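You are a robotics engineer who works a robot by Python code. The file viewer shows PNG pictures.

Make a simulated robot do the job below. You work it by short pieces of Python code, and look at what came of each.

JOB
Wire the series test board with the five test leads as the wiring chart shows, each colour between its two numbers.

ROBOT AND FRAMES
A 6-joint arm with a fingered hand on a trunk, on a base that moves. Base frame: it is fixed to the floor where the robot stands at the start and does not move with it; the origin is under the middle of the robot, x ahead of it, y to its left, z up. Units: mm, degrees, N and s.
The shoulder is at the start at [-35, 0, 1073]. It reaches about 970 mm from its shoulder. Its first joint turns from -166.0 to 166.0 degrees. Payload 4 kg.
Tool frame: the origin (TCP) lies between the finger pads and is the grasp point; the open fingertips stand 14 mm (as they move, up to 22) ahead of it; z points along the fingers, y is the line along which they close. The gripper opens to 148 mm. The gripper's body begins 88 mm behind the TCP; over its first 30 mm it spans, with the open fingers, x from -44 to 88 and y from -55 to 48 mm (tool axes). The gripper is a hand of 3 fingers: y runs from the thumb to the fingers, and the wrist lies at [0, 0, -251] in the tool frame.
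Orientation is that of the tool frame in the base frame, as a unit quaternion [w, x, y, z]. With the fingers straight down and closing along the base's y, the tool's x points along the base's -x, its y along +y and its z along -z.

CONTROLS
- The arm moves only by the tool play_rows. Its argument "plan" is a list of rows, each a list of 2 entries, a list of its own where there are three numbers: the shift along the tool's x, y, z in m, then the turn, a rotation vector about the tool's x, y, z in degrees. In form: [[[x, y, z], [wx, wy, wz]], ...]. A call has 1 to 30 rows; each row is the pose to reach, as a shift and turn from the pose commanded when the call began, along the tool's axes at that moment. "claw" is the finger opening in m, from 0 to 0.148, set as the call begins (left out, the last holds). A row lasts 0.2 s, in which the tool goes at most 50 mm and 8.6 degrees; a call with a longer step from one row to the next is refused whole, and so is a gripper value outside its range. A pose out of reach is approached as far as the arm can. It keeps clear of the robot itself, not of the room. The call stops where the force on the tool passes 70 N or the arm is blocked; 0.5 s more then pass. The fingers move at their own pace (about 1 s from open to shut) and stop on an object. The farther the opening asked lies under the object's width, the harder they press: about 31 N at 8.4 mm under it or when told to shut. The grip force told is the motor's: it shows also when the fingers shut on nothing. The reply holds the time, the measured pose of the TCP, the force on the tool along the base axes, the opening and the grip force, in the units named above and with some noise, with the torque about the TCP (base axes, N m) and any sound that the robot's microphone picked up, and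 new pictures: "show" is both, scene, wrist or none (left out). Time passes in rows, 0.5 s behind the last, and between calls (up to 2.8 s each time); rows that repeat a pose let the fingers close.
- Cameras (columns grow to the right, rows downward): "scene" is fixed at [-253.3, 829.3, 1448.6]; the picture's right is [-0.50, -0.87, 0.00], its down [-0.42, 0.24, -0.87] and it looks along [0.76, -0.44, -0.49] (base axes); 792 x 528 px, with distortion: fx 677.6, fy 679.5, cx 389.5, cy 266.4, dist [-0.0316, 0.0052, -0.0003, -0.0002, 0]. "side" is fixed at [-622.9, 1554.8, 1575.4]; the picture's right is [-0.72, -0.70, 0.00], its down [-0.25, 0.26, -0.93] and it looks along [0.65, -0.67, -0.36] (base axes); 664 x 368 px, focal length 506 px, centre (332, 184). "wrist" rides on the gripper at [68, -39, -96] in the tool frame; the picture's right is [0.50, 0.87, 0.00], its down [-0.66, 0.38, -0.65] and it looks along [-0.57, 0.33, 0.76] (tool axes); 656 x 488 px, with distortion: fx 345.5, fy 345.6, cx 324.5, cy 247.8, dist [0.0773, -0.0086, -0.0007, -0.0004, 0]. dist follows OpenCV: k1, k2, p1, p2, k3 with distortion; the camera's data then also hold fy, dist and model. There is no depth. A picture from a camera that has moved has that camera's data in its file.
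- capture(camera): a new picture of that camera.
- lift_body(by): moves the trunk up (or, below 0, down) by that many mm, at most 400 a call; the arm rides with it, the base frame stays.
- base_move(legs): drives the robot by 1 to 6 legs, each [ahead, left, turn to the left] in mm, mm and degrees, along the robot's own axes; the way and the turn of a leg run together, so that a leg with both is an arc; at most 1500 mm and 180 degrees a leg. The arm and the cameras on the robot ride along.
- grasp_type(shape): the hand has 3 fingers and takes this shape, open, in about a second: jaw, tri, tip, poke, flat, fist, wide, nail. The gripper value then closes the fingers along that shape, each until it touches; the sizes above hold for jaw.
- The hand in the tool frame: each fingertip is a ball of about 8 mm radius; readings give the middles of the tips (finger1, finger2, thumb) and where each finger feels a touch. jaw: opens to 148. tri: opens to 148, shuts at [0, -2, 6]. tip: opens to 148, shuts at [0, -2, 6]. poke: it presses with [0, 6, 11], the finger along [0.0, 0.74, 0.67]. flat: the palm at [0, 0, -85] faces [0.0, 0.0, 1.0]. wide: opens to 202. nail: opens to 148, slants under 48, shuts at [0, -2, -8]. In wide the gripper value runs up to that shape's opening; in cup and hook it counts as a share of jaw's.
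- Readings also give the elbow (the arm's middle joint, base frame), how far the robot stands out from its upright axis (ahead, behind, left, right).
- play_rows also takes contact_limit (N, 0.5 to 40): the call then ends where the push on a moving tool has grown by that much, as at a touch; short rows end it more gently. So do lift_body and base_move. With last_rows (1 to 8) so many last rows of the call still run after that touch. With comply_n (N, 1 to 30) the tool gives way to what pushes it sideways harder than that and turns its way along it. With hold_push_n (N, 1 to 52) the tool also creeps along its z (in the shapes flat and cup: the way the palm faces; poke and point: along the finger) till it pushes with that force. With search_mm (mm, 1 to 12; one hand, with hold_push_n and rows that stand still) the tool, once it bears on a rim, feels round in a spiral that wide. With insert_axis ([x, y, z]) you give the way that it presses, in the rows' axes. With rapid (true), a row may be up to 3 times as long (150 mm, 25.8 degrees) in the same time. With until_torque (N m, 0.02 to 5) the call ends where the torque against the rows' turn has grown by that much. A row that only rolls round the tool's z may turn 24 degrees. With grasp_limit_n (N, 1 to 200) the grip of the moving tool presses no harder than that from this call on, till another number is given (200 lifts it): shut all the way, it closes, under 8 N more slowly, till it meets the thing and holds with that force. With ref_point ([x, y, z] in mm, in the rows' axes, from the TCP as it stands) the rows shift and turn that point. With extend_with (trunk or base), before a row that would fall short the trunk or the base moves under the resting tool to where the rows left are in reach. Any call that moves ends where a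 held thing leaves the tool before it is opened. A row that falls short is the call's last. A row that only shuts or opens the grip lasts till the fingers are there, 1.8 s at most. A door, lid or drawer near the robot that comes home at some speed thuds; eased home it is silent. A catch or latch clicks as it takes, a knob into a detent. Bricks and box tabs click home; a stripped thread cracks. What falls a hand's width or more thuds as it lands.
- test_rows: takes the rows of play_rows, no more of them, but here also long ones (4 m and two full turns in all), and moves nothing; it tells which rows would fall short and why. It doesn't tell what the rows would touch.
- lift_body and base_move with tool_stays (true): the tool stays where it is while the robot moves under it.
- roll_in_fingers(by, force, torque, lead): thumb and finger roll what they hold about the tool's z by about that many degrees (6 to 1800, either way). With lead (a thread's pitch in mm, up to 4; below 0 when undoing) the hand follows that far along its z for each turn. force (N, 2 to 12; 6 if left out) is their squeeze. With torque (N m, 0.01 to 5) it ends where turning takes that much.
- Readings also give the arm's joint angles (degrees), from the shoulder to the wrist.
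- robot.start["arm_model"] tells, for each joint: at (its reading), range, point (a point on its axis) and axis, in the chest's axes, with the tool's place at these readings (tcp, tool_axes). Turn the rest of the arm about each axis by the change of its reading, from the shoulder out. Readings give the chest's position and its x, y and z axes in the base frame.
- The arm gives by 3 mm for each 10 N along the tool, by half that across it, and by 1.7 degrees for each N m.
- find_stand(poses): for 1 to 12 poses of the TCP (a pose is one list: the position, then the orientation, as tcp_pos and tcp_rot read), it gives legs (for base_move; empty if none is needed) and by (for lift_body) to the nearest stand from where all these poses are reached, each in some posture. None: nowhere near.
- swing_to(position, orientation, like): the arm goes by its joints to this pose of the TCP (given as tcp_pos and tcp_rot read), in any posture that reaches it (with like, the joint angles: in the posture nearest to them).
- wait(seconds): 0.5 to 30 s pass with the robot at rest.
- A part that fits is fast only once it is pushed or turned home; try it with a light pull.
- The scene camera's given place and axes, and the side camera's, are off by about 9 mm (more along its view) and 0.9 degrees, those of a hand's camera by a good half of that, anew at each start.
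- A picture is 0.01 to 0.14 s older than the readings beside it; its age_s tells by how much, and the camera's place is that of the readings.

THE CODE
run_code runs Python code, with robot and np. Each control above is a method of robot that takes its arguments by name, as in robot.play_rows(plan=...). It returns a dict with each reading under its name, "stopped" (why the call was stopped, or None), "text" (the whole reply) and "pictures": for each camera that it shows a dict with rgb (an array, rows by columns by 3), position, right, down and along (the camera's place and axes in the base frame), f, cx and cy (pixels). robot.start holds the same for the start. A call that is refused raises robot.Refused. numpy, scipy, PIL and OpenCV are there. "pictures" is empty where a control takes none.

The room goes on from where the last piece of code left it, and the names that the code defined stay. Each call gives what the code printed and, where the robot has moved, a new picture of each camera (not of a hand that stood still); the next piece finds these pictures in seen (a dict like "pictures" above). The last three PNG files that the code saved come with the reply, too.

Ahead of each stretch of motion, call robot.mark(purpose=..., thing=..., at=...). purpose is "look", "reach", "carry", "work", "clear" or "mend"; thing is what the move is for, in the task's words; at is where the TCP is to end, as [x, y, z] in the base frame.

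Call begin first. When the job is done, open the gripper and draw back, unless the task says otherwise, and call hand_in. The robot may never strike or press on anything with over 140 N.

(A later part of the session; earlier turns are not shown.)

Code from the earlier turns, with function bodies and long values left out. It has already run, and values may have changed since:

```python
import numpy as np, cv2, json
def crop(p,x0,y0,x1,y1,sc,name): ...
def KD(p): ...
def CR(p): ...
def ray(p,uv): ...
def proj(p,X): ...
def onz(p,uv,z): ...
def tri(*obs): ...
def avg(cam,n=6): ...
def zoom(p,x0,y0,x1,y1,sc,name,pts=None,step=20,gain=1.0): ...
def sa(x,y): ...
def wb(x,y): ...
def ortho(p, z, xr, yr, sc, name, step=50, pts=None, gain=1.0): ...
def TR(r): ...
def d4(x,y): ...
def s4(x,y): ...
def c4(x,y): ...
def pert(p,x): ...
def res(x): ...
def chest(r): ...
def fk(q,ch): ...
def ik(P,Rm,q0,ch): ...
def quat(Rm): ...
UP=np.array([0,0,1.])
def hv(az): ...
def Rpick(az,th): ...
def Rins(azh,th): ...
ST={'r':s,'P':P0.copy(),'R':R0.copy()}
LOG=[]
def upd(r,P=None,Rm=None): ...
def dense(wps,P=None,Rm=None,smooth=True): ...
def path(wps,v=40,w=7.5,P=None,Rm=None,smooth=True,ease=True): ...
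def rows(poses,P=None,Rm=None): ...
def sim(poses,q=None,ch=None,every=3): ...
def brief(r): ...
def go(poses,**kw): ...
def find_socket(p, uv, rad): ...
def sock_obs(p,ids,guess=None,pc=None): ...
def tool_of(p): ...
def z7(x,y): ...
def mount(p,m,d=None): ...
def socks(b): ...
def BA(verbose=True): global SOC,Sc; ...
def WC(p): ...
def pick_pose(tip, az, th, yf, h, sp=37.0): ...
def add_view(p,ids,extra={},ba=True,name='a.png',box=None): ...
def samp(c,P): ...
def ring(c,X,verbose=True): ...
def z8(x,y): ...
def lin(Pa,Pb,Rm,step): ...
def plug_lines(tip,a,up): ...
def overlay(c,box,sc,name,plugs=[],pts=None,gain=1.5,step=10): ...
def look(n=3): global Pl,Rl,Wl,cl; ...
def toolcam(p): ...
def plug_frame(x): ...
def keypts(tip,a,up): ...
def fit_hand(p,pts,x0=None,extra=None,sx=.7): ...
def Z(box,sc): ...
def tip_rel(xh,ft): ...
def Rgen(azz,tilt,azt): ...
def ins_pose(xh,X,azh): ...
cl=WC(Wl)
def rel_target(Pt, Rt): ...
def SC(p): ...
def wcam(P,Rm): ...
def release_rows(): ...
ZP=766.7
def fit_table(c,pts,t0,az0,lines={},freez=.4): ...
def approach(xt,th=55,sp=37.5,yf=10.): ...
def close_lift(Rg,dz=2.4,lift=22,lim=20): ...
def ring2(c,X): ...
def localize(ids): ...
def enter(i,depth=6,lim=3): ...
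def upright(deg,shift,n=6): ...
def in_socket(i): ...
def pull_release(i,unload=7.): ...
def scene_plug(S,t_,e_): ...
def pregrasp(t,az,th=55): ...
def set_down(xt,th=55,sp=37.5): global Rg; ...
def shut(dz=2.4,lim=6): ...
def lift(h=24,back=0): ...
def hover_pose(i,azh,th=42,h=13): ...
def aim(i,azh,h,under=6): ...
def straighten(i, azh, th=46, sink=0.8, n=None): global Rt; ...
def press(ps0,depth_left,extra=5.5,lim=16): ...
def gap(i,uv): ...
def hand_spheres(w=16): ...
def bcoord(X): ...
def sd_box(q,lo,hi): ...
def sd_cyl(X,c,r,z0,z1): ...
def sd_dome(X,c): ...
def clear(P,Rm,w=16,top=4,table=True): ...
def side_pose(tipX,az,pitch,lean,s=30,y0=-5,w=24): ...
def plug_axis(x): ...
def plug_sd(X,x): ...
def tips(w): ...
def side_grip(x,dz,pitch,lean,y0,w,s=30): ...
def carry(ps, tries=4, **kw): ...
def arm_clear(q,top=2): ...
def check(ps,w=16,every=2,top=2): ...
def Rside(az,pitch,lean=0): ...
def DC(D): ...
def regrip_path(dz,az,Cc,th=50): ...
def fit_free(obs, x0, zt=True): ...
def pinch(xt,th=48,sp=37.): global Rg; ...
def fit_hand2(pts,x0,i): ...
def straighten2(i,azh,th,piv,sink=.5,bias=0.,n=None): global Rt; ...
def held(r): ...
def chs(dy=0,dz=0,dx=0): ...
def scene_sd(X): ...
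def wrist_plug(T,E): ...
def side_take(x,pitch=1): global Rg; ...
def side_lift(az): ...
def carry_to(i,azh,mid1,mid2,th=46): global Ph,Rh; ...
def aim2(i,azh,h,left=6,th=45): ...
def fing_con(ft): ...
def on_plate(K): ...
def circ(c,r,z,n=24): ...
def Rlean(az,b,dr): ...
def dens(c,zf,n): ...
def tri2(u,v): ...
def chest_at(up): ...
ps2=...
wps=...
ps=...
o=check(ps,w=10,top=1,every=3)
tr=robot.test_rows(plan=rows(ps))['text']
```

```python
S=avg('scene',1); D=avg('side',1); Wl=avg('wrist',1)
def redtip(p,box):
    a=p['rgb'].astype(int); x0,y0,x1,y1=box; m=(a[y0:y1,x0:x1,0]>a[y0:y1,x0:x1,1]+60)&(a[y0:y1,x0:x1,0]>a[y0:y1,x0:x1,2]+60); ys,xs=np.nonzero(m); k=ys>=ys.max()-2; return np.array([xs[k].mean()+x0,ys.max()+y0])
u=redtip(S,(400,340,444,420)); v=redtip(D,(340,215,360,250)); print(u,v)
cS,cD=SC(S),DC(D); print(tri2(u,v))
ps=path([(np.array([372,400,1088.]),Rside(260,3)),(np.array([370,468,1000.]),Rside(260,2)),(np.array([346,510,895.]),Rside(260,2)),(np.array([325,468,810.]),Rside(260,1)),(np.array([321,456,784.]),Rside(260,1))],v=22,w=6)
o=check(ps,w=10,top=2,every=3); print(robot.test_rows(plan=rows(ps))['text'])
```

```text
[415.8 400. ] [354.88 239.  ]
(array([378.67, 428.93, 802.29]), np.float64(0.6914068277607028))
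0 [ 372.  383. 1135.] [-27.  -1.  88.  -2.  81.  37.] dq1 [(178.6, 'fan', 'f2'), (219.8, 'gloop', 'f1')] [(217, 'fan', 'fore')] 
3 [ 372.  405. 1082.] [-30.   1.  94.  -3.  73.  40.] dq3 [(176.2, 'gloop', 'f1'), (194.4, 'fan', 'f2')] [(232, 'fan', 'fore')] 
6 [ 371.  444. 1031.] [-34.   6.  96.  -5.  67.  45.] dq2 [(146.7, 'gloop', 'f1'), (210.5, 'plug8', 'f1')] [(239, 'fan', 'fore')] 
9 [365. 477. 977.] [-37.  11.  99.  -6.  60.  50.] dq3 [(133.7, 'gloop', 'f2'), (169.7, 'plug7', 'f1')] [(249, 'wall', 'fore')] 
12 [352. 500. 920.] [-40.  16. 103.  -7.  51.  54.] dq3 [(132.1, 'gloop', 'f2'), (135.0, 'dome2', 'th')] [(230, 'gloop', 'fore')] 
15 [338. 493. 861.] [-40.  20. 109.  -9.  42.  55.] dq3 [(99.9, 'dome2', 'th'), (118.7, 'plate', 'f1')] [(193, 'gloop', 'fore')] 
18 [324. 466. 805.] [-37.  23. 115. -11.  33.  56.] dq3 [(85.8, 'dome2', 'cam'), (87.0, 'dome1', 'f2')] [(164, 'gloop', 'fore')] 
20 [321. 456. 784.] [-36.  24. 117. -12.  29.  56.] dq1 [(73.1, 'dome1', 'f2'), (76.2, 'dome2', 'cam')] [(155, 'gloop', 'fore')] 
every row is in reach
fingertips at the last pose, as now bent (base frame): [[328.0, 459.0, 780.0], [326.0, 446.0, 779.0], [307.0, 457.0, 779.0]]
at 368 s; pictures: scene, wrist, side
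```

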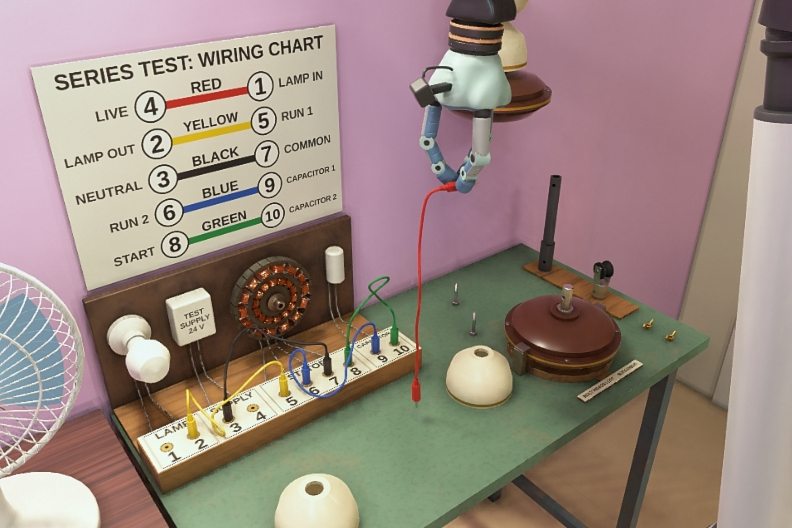

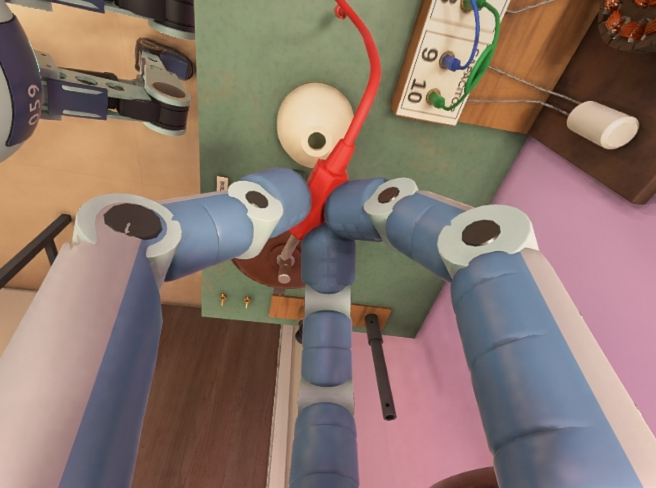

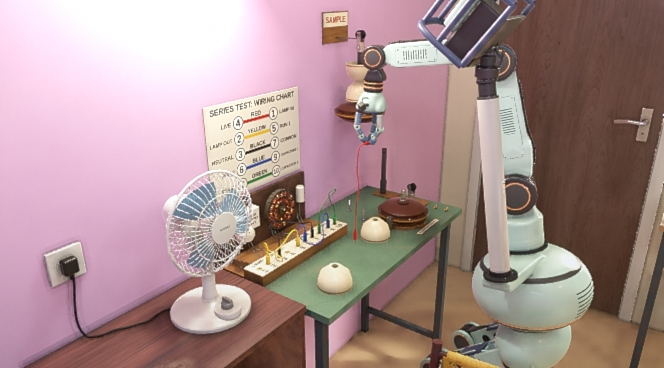

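```python
robot.mark(purpose='carry',thing='red lead',at=ps[-1][0].tolist())
r=go(ps)
S=avg('scene',2); ortho(SC(S),ZP,(220,500),(340,700),3,'o.png'); ft=look()
```

```text
stopped None | time 372.4 | tcp_pos [319.7, 455.5, 784.7] | tcp_rot [-0.007, 0.766, 0.643, 0.01] | ft_force [-0.4, -0.7, -0.1] | wrist_torque [0.02, 0.0, -0.01] | width 11.4 | grip_force 5.2 | fingertips [[5.4, 7.1, 4.5], [-7.8, 7.5, 4.1], [0.6, -12.8, 4.8]] | touch [[5.0, 2.5, 9.9], [-7.4, 2.8, 8.9], [-0.5, -7.8, 8.0]] | joint angles [-35.9, 24.1, 0.0, 118.1, -11.5, 28.4, 55.2] | joints allow a turn about the tool's z of [110.0, -220.0] | trunk travel left (down, up) [-176.0, 141.0] | robot x, y, heading [0.9, 197.0, -0.4] | chest position [-67.6, 196.7, 1030.1]
tool [318.65 455.65 783.56] cmd [321. 456. 784.] tips [[326.6, 459.9, 779.2], [324.7, 446.8, 779.3], [306.2, 458.6, 778.7]]
at 372 s; pictures: scene, wrist, side, o.png
```

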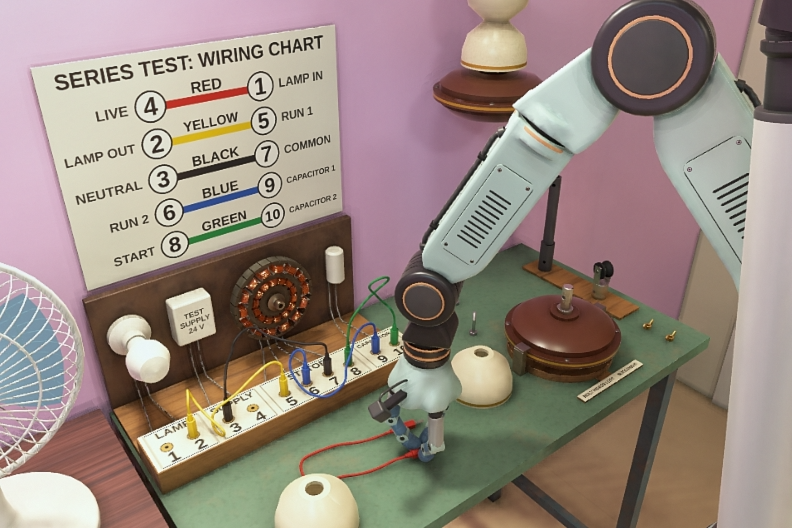

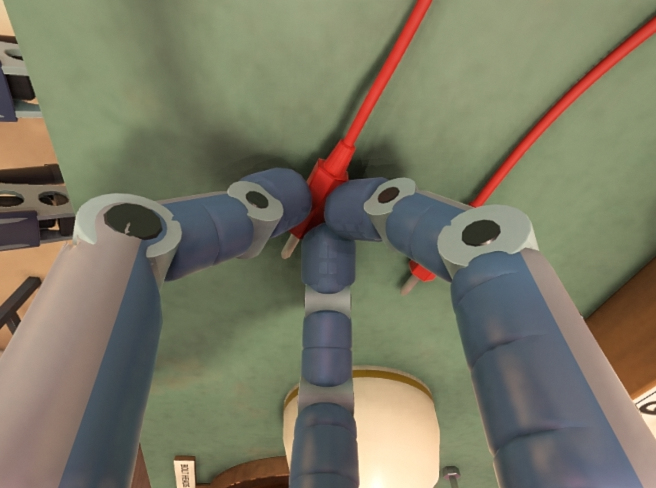

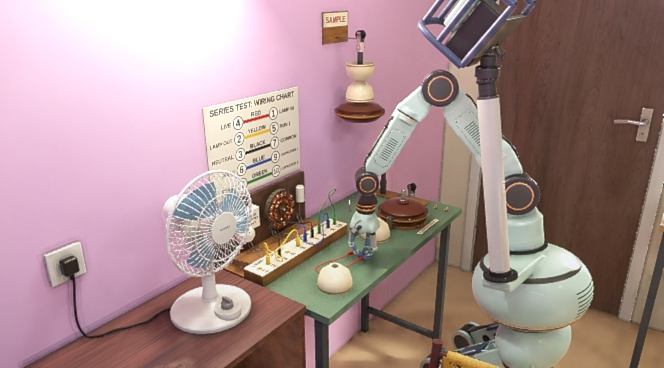

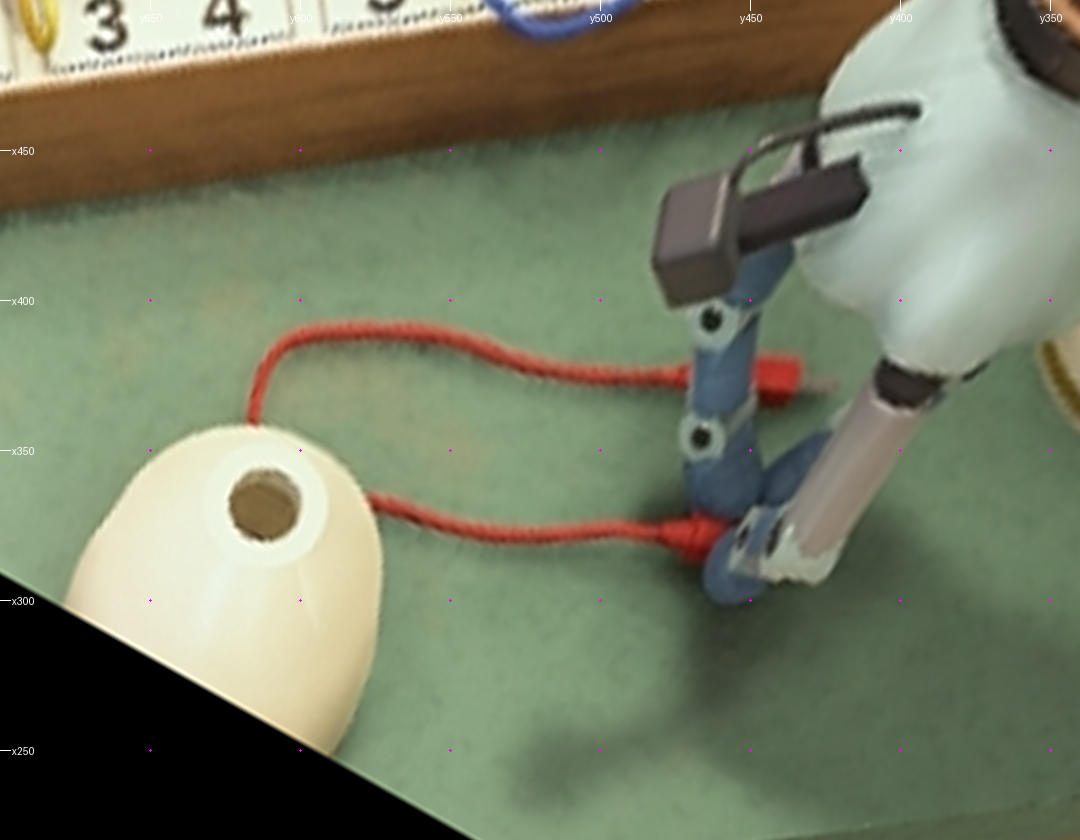

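```python
pd,ps,t=regrip_path(8.,262,(317.3,456.5),th=50)
o=check(pd+ps,w=26,top=2,every=3)
tr=robot.test_rows(plan=rows(pd+ps))['text']; print(tr)
if tr.startswith('every row'):
    robot.mark(purpose='carry',thing='red lead',at=pd[-1][0].tolist())
    r=go(pd)
    robot.mark(purpose='reach',thing='red lead, first plug',at=ps[-1][0].tolist())
    r=go(ps,claw=.026)
    ft=look(); box=(200,60,460,320); zoom(Wl,*box,4,'z.png')
    S=avg('scene',2); ortho(SC(S),ZP,(220,500),(340,700),3,'o.png')
```

```text
0 [321. 456. 781.] [-36.  25. 117. -12.  29.  56.] dq1 [(69.4, 'dome1', 'f2'), (74.5, 'dome2', 'cam')] [(153, 'gloop', 'fore')] 
3 [321. 456. 776.] [-36.  25. 117. -12.  28.  56.] dq0 [(67.7, 'dome1', 'f2'), (71.1, 'dome2', 'cam')] [(151, 'gloop', 'fore')] 
6 [321. 456. 786.] [-36.  25. 116. -11.  32.  53.] dq3 [(71.0, 'dome1', 'f2'), (76.9, 'dome2', 'cam')] [(152, 'gloop', 'fore')] 
9 [321. 461. 806.] [-38.  28. 106. -10.  50.  36.] dq6 [(82.9, 'dome2', 'cam'), (87.1, 'dome1', 'f2')] [(142, 'gloop', 'fore')] 
12 [321. 471. 811.] [-41.  35.  94. -13.  66.  22.] dq5 [(61.1, 'dome2', 'f1'), (95.7, 'plate', 'f2')] [(145, 'gloop', 'fore')] 
15 [322. 481. 815.] [-45.  42.  84. -17.  80.   8.] dq5 [(42.8, 'dome2', 'f1'), (83.6, 'plate', 'f2')] [(145, 'lamp', 'fore')] 
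18 [322. 487. 813.] [-49.  49.  76. -24.  90.  -7.] dq5 [(32.0, 'dome2', 'f1'), (75.9, 'plate', 'f2')] [(119, 'lamp', 'fore')] 
21 [322. 491. 810.] [-51.  53.  74. -29.  95. -17.] dq2 [(27.6, 'dome2', 'palm'), (76.4, 'plate', 'f2')] [(103, 'dome2', 'fore')] 
every row is in reach
fingertips at the last pose, as now bent (base frame): [[315.0, 492.0, 802.0], [329.0, 490.0, 802.0], [320.0, 477.0, 817.0]]
stopped None | time 373.2 | tcp_pos [319.4, 455.5, 776.5] | tcp_rot [-0.005, 0.766, 0.643, 0.006] | ft_force [-1.4, 0.5, 3.0] | wrist_torque [-0.01, 0.02, 0.0] | width 11.7 | grip_force 5.5 | fingertips [[5.4, 7.1, 4.5], [-7.8, 7.5, 4.1], [0.6, -12.8, 4.8]] | touch [[5.2, 1.7, 10.4], [-6.7, 3.7, 8.1], [0.2, -7.8, 7.2]] | joint angles [-35.8, 25.2, 0.0, 117.7, -12.0, 28.2, 55.7] | joints allow a turn about the tool's z of [110.0, -230.0] | trunk travel left (down, up) [-176.0, 141.0] | robot x, y, heading [0.9, 197.0, -0.4] | chest position [-67.8, 196.6, 1030.1]
stopped None | time 378.1 | tcp_pos [321.1, 489.7, 808.8] | tcp_rot [-0.027, 0.061, 0.905, -0.42] | ft_force [0.7, -1.1, -1.0] | wrist_torque [0.02, 0.02, -0.04] | width 27.0 | grip_force 0.0 | fingertips [[17.9, 9.7, 6.2], [-18.6, 10.4, 6.0], [0.5, -19.9, 6.3]] | joint angles [-51.3, 52.4, 0.0, 74.8, -29.5, 93.7, -16.9] | joints allow a turn about the tool's z of [190.0, -150.0] | trunk travel left (down, up) [-176.0, 141.0] | robot x, y, heading [0.9, 197.0, -0.4] | chest position [-67.6, 196.7, 1030.1]
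tool [319.76 491.21 809.37] cmd [322.13 490.89 810.41] tips [[302.3, 495.1, 797.9], [338.5, 490.8, 797.6], [316.9, 473.8, 820.5]]
at 378 s; pictures: scene, wrist, side, z.png, o.png
```

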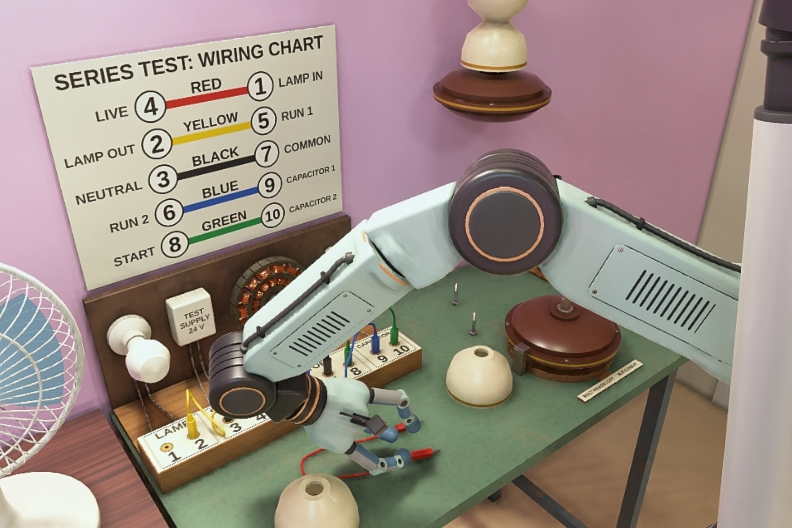

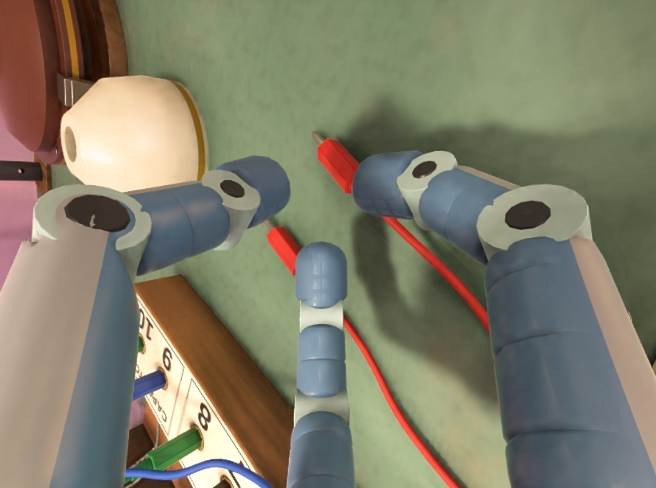

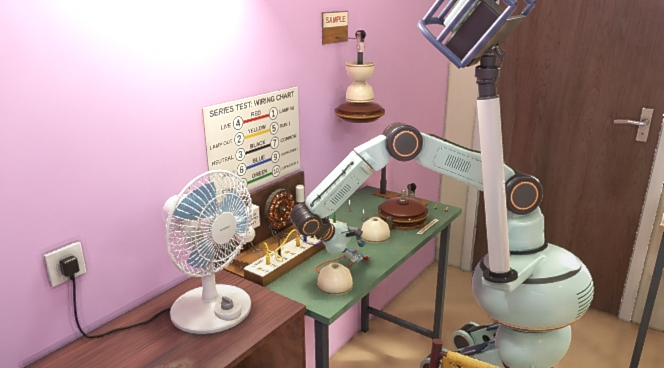

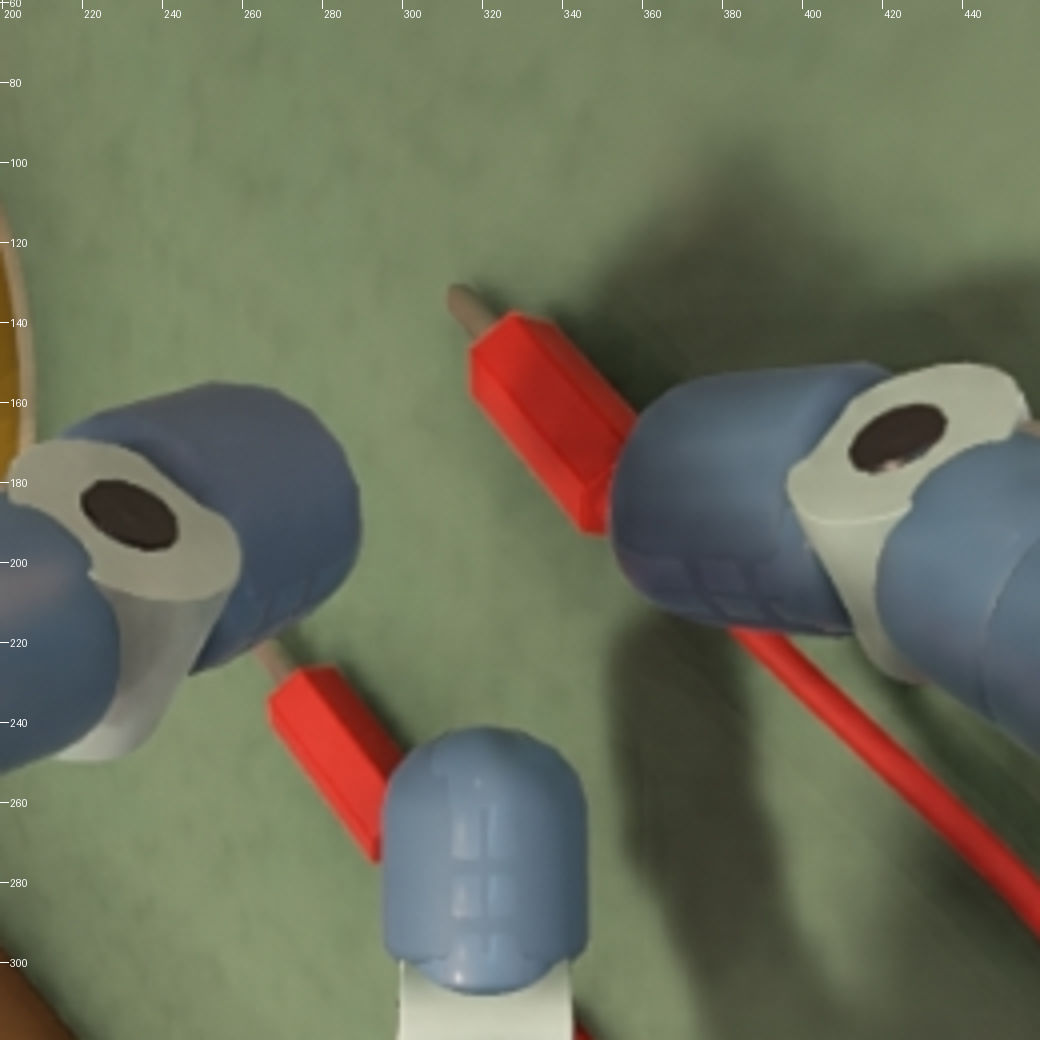

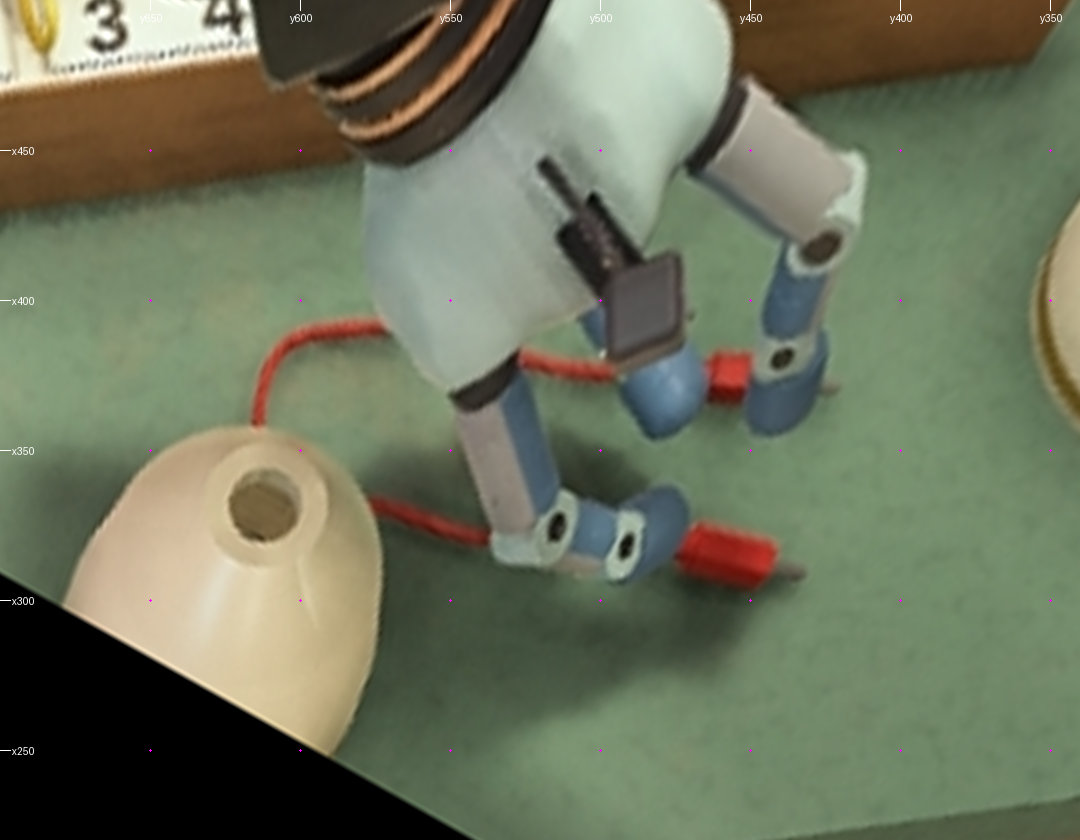

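```python
z=Z(box,4)
zoom(Wl,300,120,370,200,14,'z.png',step=10,gain=1.3); zoom(S,395,435,450,475,18,'s.png',step=5)
xt,fr=fit_table(cl,{'T':z(452,288)},np.r_[309,432],260)
K=keypts(*fr); print({k:((proj(cl,K[k])+.5-[300,120])*14).round() for k in K})
```

```text
table fit [311.76 430.78 766.7  260.     0.  ] res [0. 0. 0. 0. 0.]
{'T': array([182., 168.]), 'F0': array([284., 435.]), 'F1': array([431., 310.]), 'F2': array([551., 326.]), 'Fm': array([265., 567.]), 'B0': array([ 743., 1011.]), 'B1': array([902., 883.]), 'B2': array([1015.,  883.]), 'Bm': array([ 707., 1131.]), 'E': array([1045., 1235.]), 'Q': array([338., 362.])}
at 378 s; pictures: z.png, s.png
```

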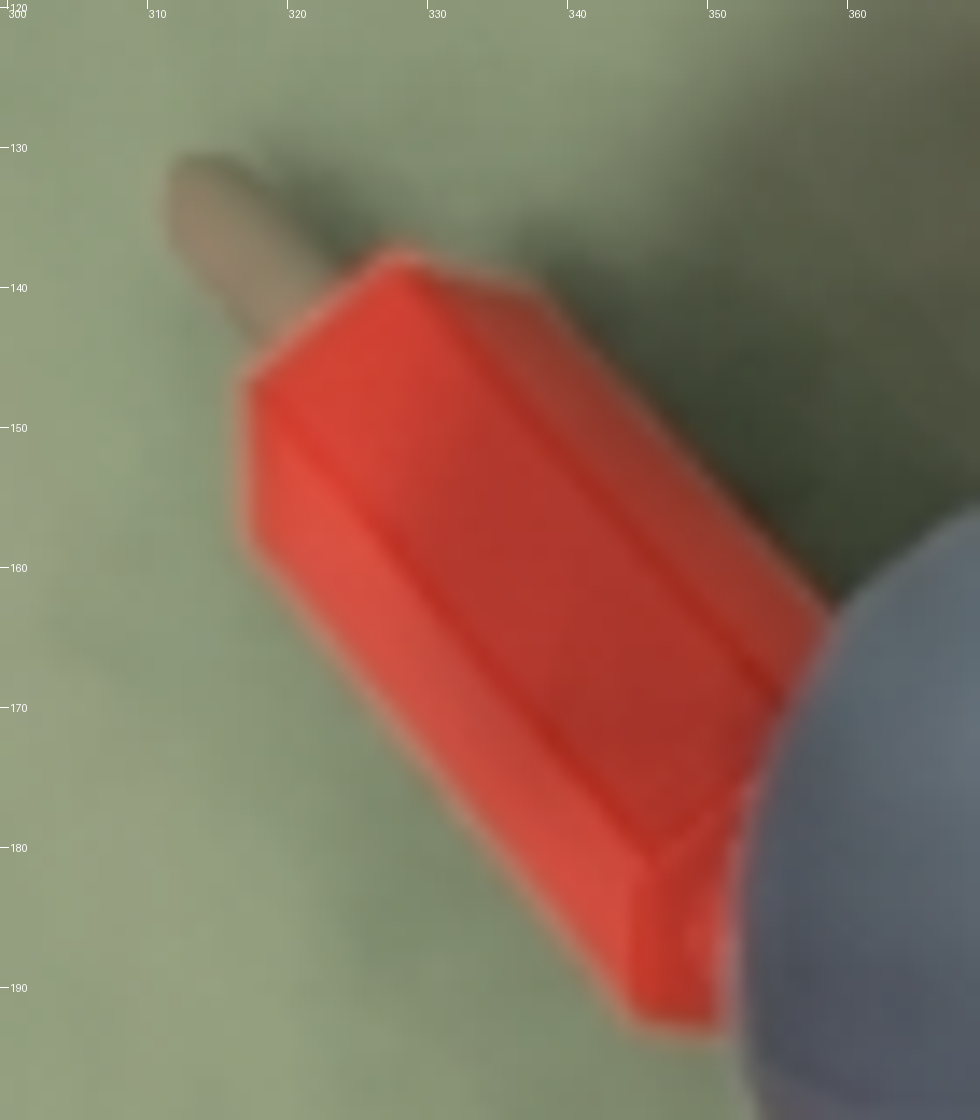

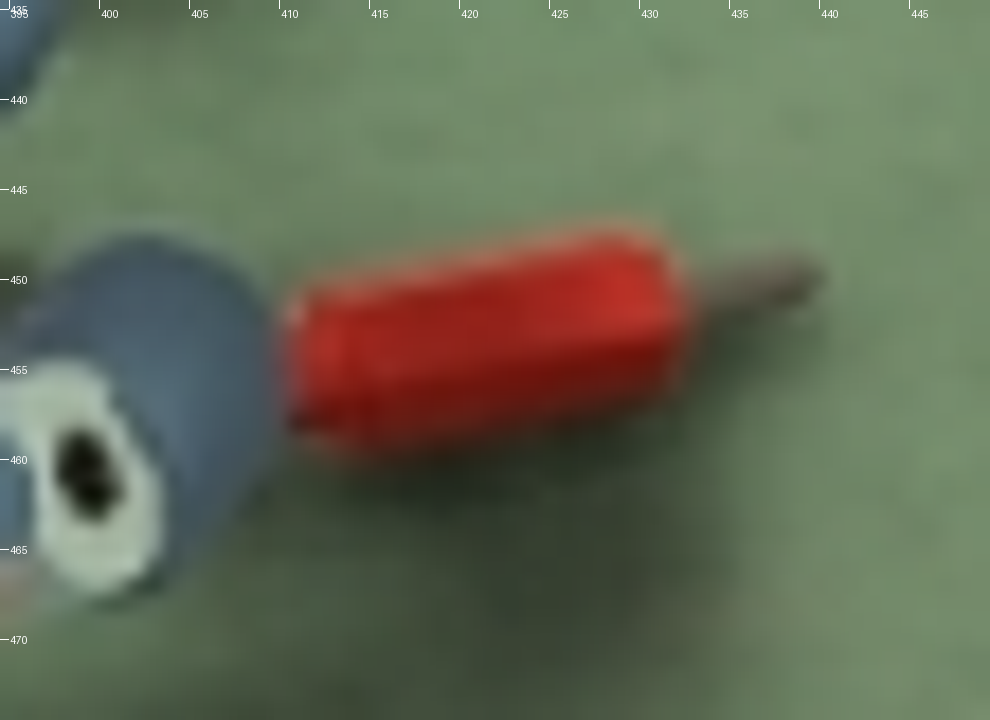

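```python
z=Z((300,120),14); zs=Z((395,435),18)
pts={'T':z(203,192),'F0':z(247,385),'F1':z(400,252),'F2':z(535,290),'Fm':z(250,540),'B0':z(652,865),'Bm':z(635,1018)}
xf,fr=fit_free([(cl,pts,.5)],np.array([311,431,765,258,6,0.]))
K=keypts(*fr); print({k:K[k].round(1) for k in('T','Q','B0','E')})
zoom(S,395,435,450,475,18,'s.png',step=5,pts=proj(SC(S),np.array([K[k] for k in K])))
xt,fr2=fit_table(cl,pts,np.r_[309,432],260)
```

```text
fit [313.2 429.7 763.6 266.7  10.8   0.2] res [-0.  -0.   0.5 -0.5 -0.6  0.4 -0.   0.4  0.2 -0.4 -0.3 -0.   0.4  0.1  0.1  0. ]
{'T': array([313.3, 431.4, 763.9]), 'Q': array([313.8, 441.4, 765.9]), 'B0': array([315.5, 471.2, 778. ]), 'E': array([316.2, 482.4, 773.7])}
table fit [312.93 426.66 764.91 262.38   5.29] res [-8.1 -5.7  0.2 -1.1 -0.7  0.6 -3.7 -0.2 -3.4 -2.7  7.8  5.6  4.5  3.1 -4.5  0.8  0.5]
at 378 s; pictures: s.png
```

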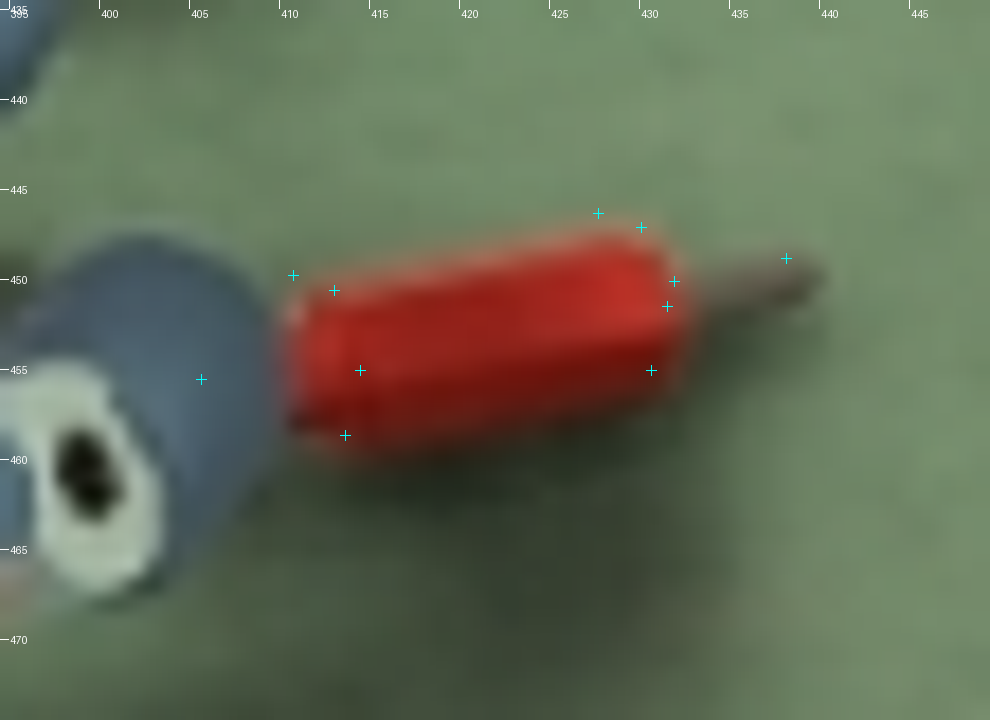

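```python
for i,l in enumerate(LOG):
    if l['tcp_pos'][2]<815 and l['tcp_pos'][0]<450 and l.get('grip_force',0)>2:
        p_,r_=TR(l); th=np.degrees(np.arccos(-r_[2,2]))
        if th>25: print(l['time'],l['tcp_pos'],'th %.0f'%th,l['grip_force'],l['ft_force'][2],l['fingertips'],(l['stopped'] or '')[:30])
```

```text
10.1 [394.8, 449.3, 812.1] th 55 13.0 -0.4 [[9.3, 4.4, 1.9], [-8.9, 5.4, 1.5], [0.8, -19.6, 2.9]] 
17.8 [392.0, 450.0, 779.1] th 55 18.1 1.1 [[9.1, 3.6, 5.8], [-9.7, 4.3, 5.1], [0.1, -1.7, 5.4]] 
19.0 [392.2, 450.4, 799.0] th 55 19.8 0.0 [[8.9, 5.6, 5.7], [-9.7, 4.3, 5.1], [-0.3, -1.0, 3.5]] 
48.3 [386.5, 397.5, 778.9] th 55 19.4 1.2 [[9.5, 2.5, 4.8], [-9.3, 2.4, 3.7], [0.4, -2.7, 3.1]] 
49.6 [386.0, 397.1, 786.1] th 55 20.4 0.0 [[6.3, 5.1, 3.7], [-5.7, 4.9, 3.8], [0.2, -2.4, 4.6]] stopped in row 3: the held thi
54.7 [384.5, 395.4, 776.3] th 55 8.5 0.1 [[10.2, 2.0, 3.3], [-11.0, 2.4, 4.6], [-0.3, -6.1, 1.8]] 
58.6 [385.9, 395.5, 777.5] th 55 5.1 6.6 [[10.5, 3.0, 5.2], [-10.9, 3.9, 5.0], [-0.6, -4.9, 5.9]] 
60.0 [385.0, 397.9, 798.4] th 55 4.7 -0.2 [[10.2, 3.7, 4.8], [-10.1, 4.0, 5.0], [-0.5, -3.9, 4.9]] 
90.9 [422.1, 544.1, 775.8] th 55 6.4 5.2 [[10.8, 2.3, 4.7], [-10.8, 3.9, 5.6], [-0.4, -5.0, 4.4]] 
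92.1 [422.4, 543.7, 781.4] th 55 6.4 0.4 [[9.8, 3.9, 5.1], [-10.2, 4.1, 5.1], [0.4, -3.9, 4.2]] stopped in row 4: the held thi
130.8 [368.9, 471.3, 775.6] th 48 5.5 5.5 [[11.5, 4.0, 4.2], [-10.7, 4.5, 5.6], [0.3, -6.1, 4.6]] 
132.1 [368.2, 470.1, 782.6] th 48 5.8 0.4 [[10.6, 4.3, 5.1], [-9.3, 3.2, 4.8], [0.1, -6.7, 4.4]] stopped in row 5: the held thi
192.4 [378.0, 444.2, 777.1] th 48 6.1 4.0 [[12.5, 5.5, 5.5], [-12.0, 5.2, 5.4], [-0.2, -9.3, 5.7]] 
193.8 [378.1, 442.9, 795.5] th 48 6.2 0.2 [[11.6, 5.8, 6.5], [-12.1, 6.1, 6.0], [0.4, -7.7, 5.3]] 
231.9 [358.7, 454.3, 776.9] th 50 5.8 3.9 [[9.6, 3.3, 5.1], [-10.0, 3.2, 5.3], [0.0, -5.5, 4.5]] 
233.1 [359.0, 454.7, 779.5] th 50 5.9 0.2 [[9.7, 4.5, 4.4], [-9.4, 3.9, 4.6], [0.0, -5.5, 4.5]] stopped in row 4: the held thi
234.3 [363.3, 453.3, 807.9] th 41 5.9 0.0 [[9.7, 4.5, 4.4], [-9.4, 3.9, 4.6], [0.0, -5.5, 4.5]] 
288.9 [367.3, 466.6, 777.2] th 54 5.9 3.9 [[9.6, 3.8, 4.9], [-10.9, 3.7, 3.7], [0.7, -4.9, 3.5]] 
290.0 [367.5, 465.8, 780.9] th 54 5.7 -1.3 [[9.8, 5.4, 4.6], [-9.5, 5.0, 3.7], [-0.5, -3.8, 4.8]] stopped in row 4: the held thi
291.4 [369.6, 468.1, 806.3] th 47 6.4 -0.3 [[9.8, 5.4, 4.6], [-9.5, 5.0, 3.7], [-0.5, -3.8, 4.8]] 
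320.1 [345.5, 501.9, 776.0] th 49 6.5 4.3 [[10.2, 2.7, 6.7], [-11.0, 3.3, 5.3], [0.0, -6.2, 4.8]] 
321.2 [346.0, 502.9, 781.6] th 49 6.5 -0.3 [[8.5, 3.4, 5.9], [-11.1, 4.1, 4.9], [-0.2, -5.4, 4.0]] stopped in row 4: the held thi
322.6 [347.6, 509.3, 810.2] th 40 6.3 0.2 [[8.5, 3.4, 5.9], [-11.1, 4.1, 4.9], [-0.2, -5.4, 4.0]]
at 378 s; pictures: none, as the robot has not moved
```

```python
xt=np.array([313.2,429.2,ZP,266.2,0])
Pg,Rg=approach(xt,th=47,sp=37.5,yf=8.)
ps=path([(Pg-Rg[:,2]*10+UP*14,Rg),(Pg-Rg[:,2]*3+UP*8,Rg),(Pg+UP*3.0,Rg)],v=9,w=6)
o=check(ps+[(Pg,Rg)],w=18,top=2,every=2)
robot.mark(purpose='reach',thing='red lead, first plug',at=Pg.tolist())
r=go(ps,claw=0.018)
ft=look(); box=(220,100,440,320); zoom(Wl,*box,5,'z.png')
t_,a_=plug_axis(xf); up_=np.cross(np.cross(a_,UP),a_); up_/=np.linalg.norm(up_)
for f_ in ft: d_=f_-t_; print('s %.1f lat %.1f up %.1f'%(-d_@a_,d_@np.cross(up_,a_),d_@up_))
K=keypts(*fr); zoom(Wl,*box,5,'z.png',pts=proj(cl,np.array([K[k] for k in K])))
```

```text
0 [322. 489. 809.] [-51.  52.  75. -30.  94. -17.] dq0 [(27.7, 'dome2', 'palm'), (78.9, 'plate', 'f2')] [(102, 'dome2', 'fore')] 
2 [319. 477. 803.] [-51.  50.  80. -31.  89. -17.] dq3 [(29.6, 'dome2', 'palm'), (83.7, 'plate', 'f2')] [(95, 'dome2', 'fore')] 
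4 [318. 468. 791.] [-51.  50.  83. -32.  85. -17.] dq1 [(28.0, 'dome2', 'palm'), (85.9, 'plate', 'f2')] [(83, 'dome2', 'fore')] 
6 [318. 465. 783.] [-50.  50.  83. -32.  85. -17.] dq0 [(23.7, 'dome2', 'palm'), (86.5, 'plate', 'f2')] [(75, 'dome2', 'fore')] 
7 [318. 465. 780.] [-50.  51.  83. -32.  84. -17.] dq0 [(21.7, 'dome2', 'palm'), (86.5, 'plate', 'f2')] [(72, 'dome2', 'fore')] 
stopped None | time 379.8 | tcp_pos [318.0, 463.0, 783.1] | tcp_rot [-0.015, 0.032, 0.916, -0.401] | ft_force [-0.4, -0.3, 0.1] | wrist_torque [0.0, -0.03, 0.01] | width 17.7 | grip_force 0.1 | fingertips [[15.2, 9.0, 6.2], [-15.5, 9.0, 5.7], [0.1, -17.2, 5.4]] | joint angles [-50.2, 50.0, 0.0, 84.1, -32.1, 84.3, -16.5] | joints allow a turn about the tool's z of [180.0, -150.0] | trunk travel left (down, up) [-176.0, 141.0] | robot x, y, heading [0.9, 197.0, -0.4] | chest position [-67.6, 196.7, 1030.1]
tool [315.7  465.44 783.71] cmd [317.98 465.23 782.98] tips [[300.6, 468.1, 772.9], [331.3, 466.3, 773.2], [314.5, 449.9, 792.7]]
s 38.7 lat -14.7 up 2.1
s 38.7 lat 16.0 up 2.4
s 25.3 lat 0.2 up 24.8
at 380 s; pictures: scene, wrist, side, z.png
```

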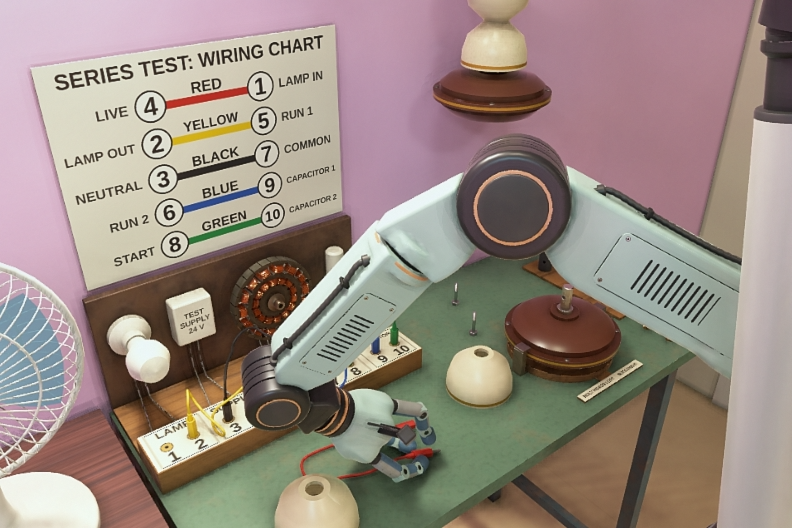

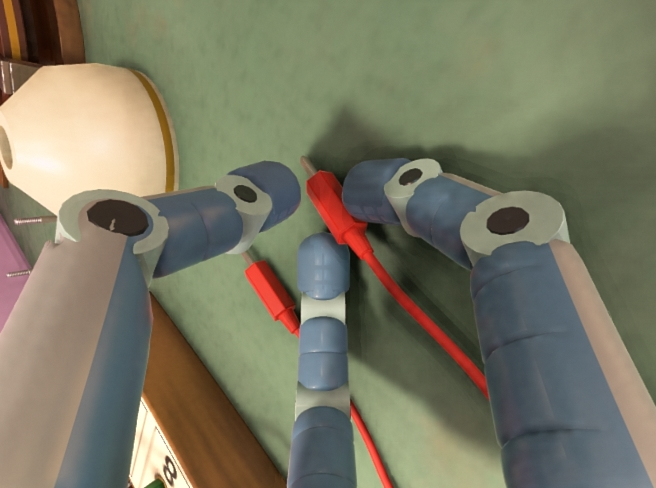

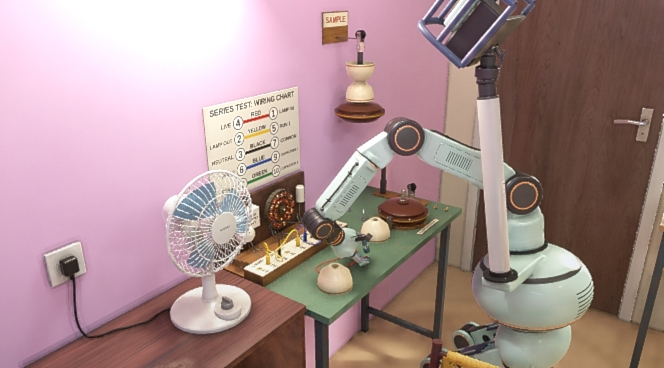

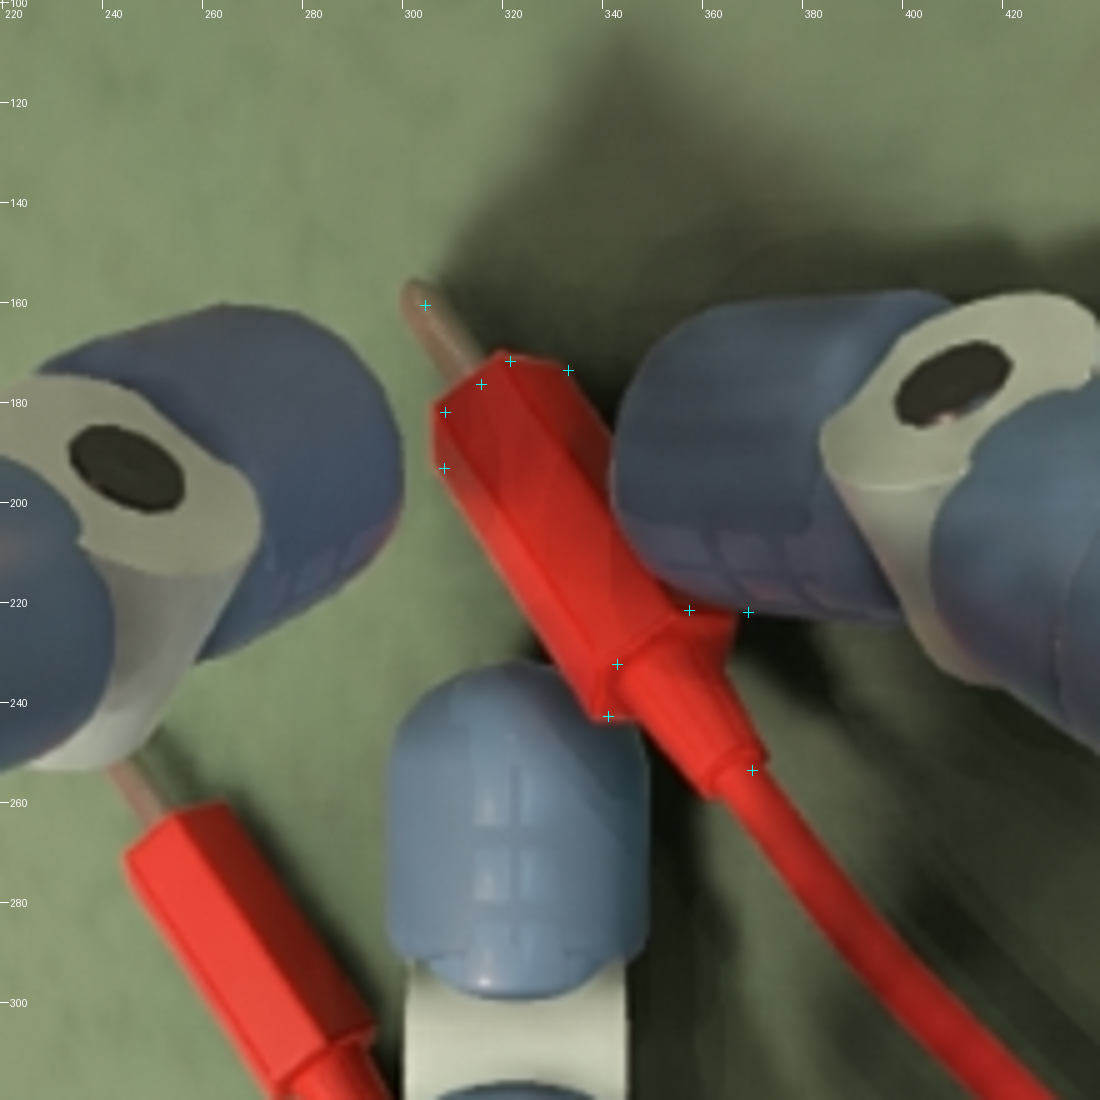

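```python
z=Z(box,5)
pts={'T':z(417,295),'F0':z(433,405),'F1':z(500,350),'F2':z(560,363),'Fm':z(435,460),'B0':z(612,665),'B1':z(680,610),'B2':z(738,615),'Bm':z(595,717),'E':z(738,778)}
xf,fr=fit_free([(cl,pts,.5)],xf)
t_,a_=plug_axis(xf); up_=np.cross(np.cross(a_,UP),a_); up_/=np.linalg.norm(up_)
for f_ in ft: d_=f_-t_; print('s %.1f lat %.1f up %.1f'%(-d_@a_,d_@np.cross(up_,a_),d_@up_))
```

```text
fit [312.3 429.  764.8 264.8   9.6   0.5] res [-0.4 -0.8  1.4 -0.3  0.8  1.8  0.1  0.5 -0.8  0.  -2.   0.2  0.2  1.2 -0.  -0.2  0.5 -0.7  0.6 -1.8  1.5  0. ]
s 38.6 lat -15.1 up 1.7
s 39.6 lat 15.5 up 1.8
s 25.3 lat 0.3 up 24.0
at 380 s; pictures: none, as the robot has not moved
```

```python
P=ST['P'].copy(); ST['R']=Rg
r=go([(P,Rg)]+lin(P,P-UP*8,Rg,0.8),claw=0.0,grasp_limit_n=2,contact_limit=3.5)
ft=look(); zoom(Wl,*box,5,'z.png')
```

```text
stopped stopped in row 9: the force on the tool changed by as much as was asked; the commanded pose now lies on the row's line, as far along as the tool got | time 386.9 | tcp_pos [316.3, 464.4, 777.9] | tcp_rot [-0.015, 0.032, 0.916, -0.401] | ft_force [0.4, -0.2, 2.7] | wrist_torque [-0.05, -0.01, -0.04] | width 4.1 | grip_force 2.0 | fingertips [[10.0, 4.4, 5.5], [-10.2, 3.7, 5.4], [0.0, -5.6, 5.4]] | touch [[4.3, 4.6, 6.5], [-5.0, 5.1, 7.0], None] | joint angles [-50.2, 50.5, 0.0, 83.8, -32.1, 84.0, -16.4] | joints allow a turn about the tool's z of [180.0, -150.0] | trunk travel left (down, up) [-175.0, 142.0] | robot x, y, heading [0.9, 197.0, -0.4] | chest position [-67.7, 196.7, 1030.1] | stopped in row 9 the force on the tool changed by as much as was asked; the commanded pose now lies on the row's line, as far along as the tool got
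tool [316.14 465.78 779.05] cmd [316.3 464.4 777.9] tips [[306.1, 465.4, 772.1], [326.2, 463.6, 772.7], [315.6, 458.0, 779.5]]
at 387 s; pictures: scene, wrist, side, z.png
```

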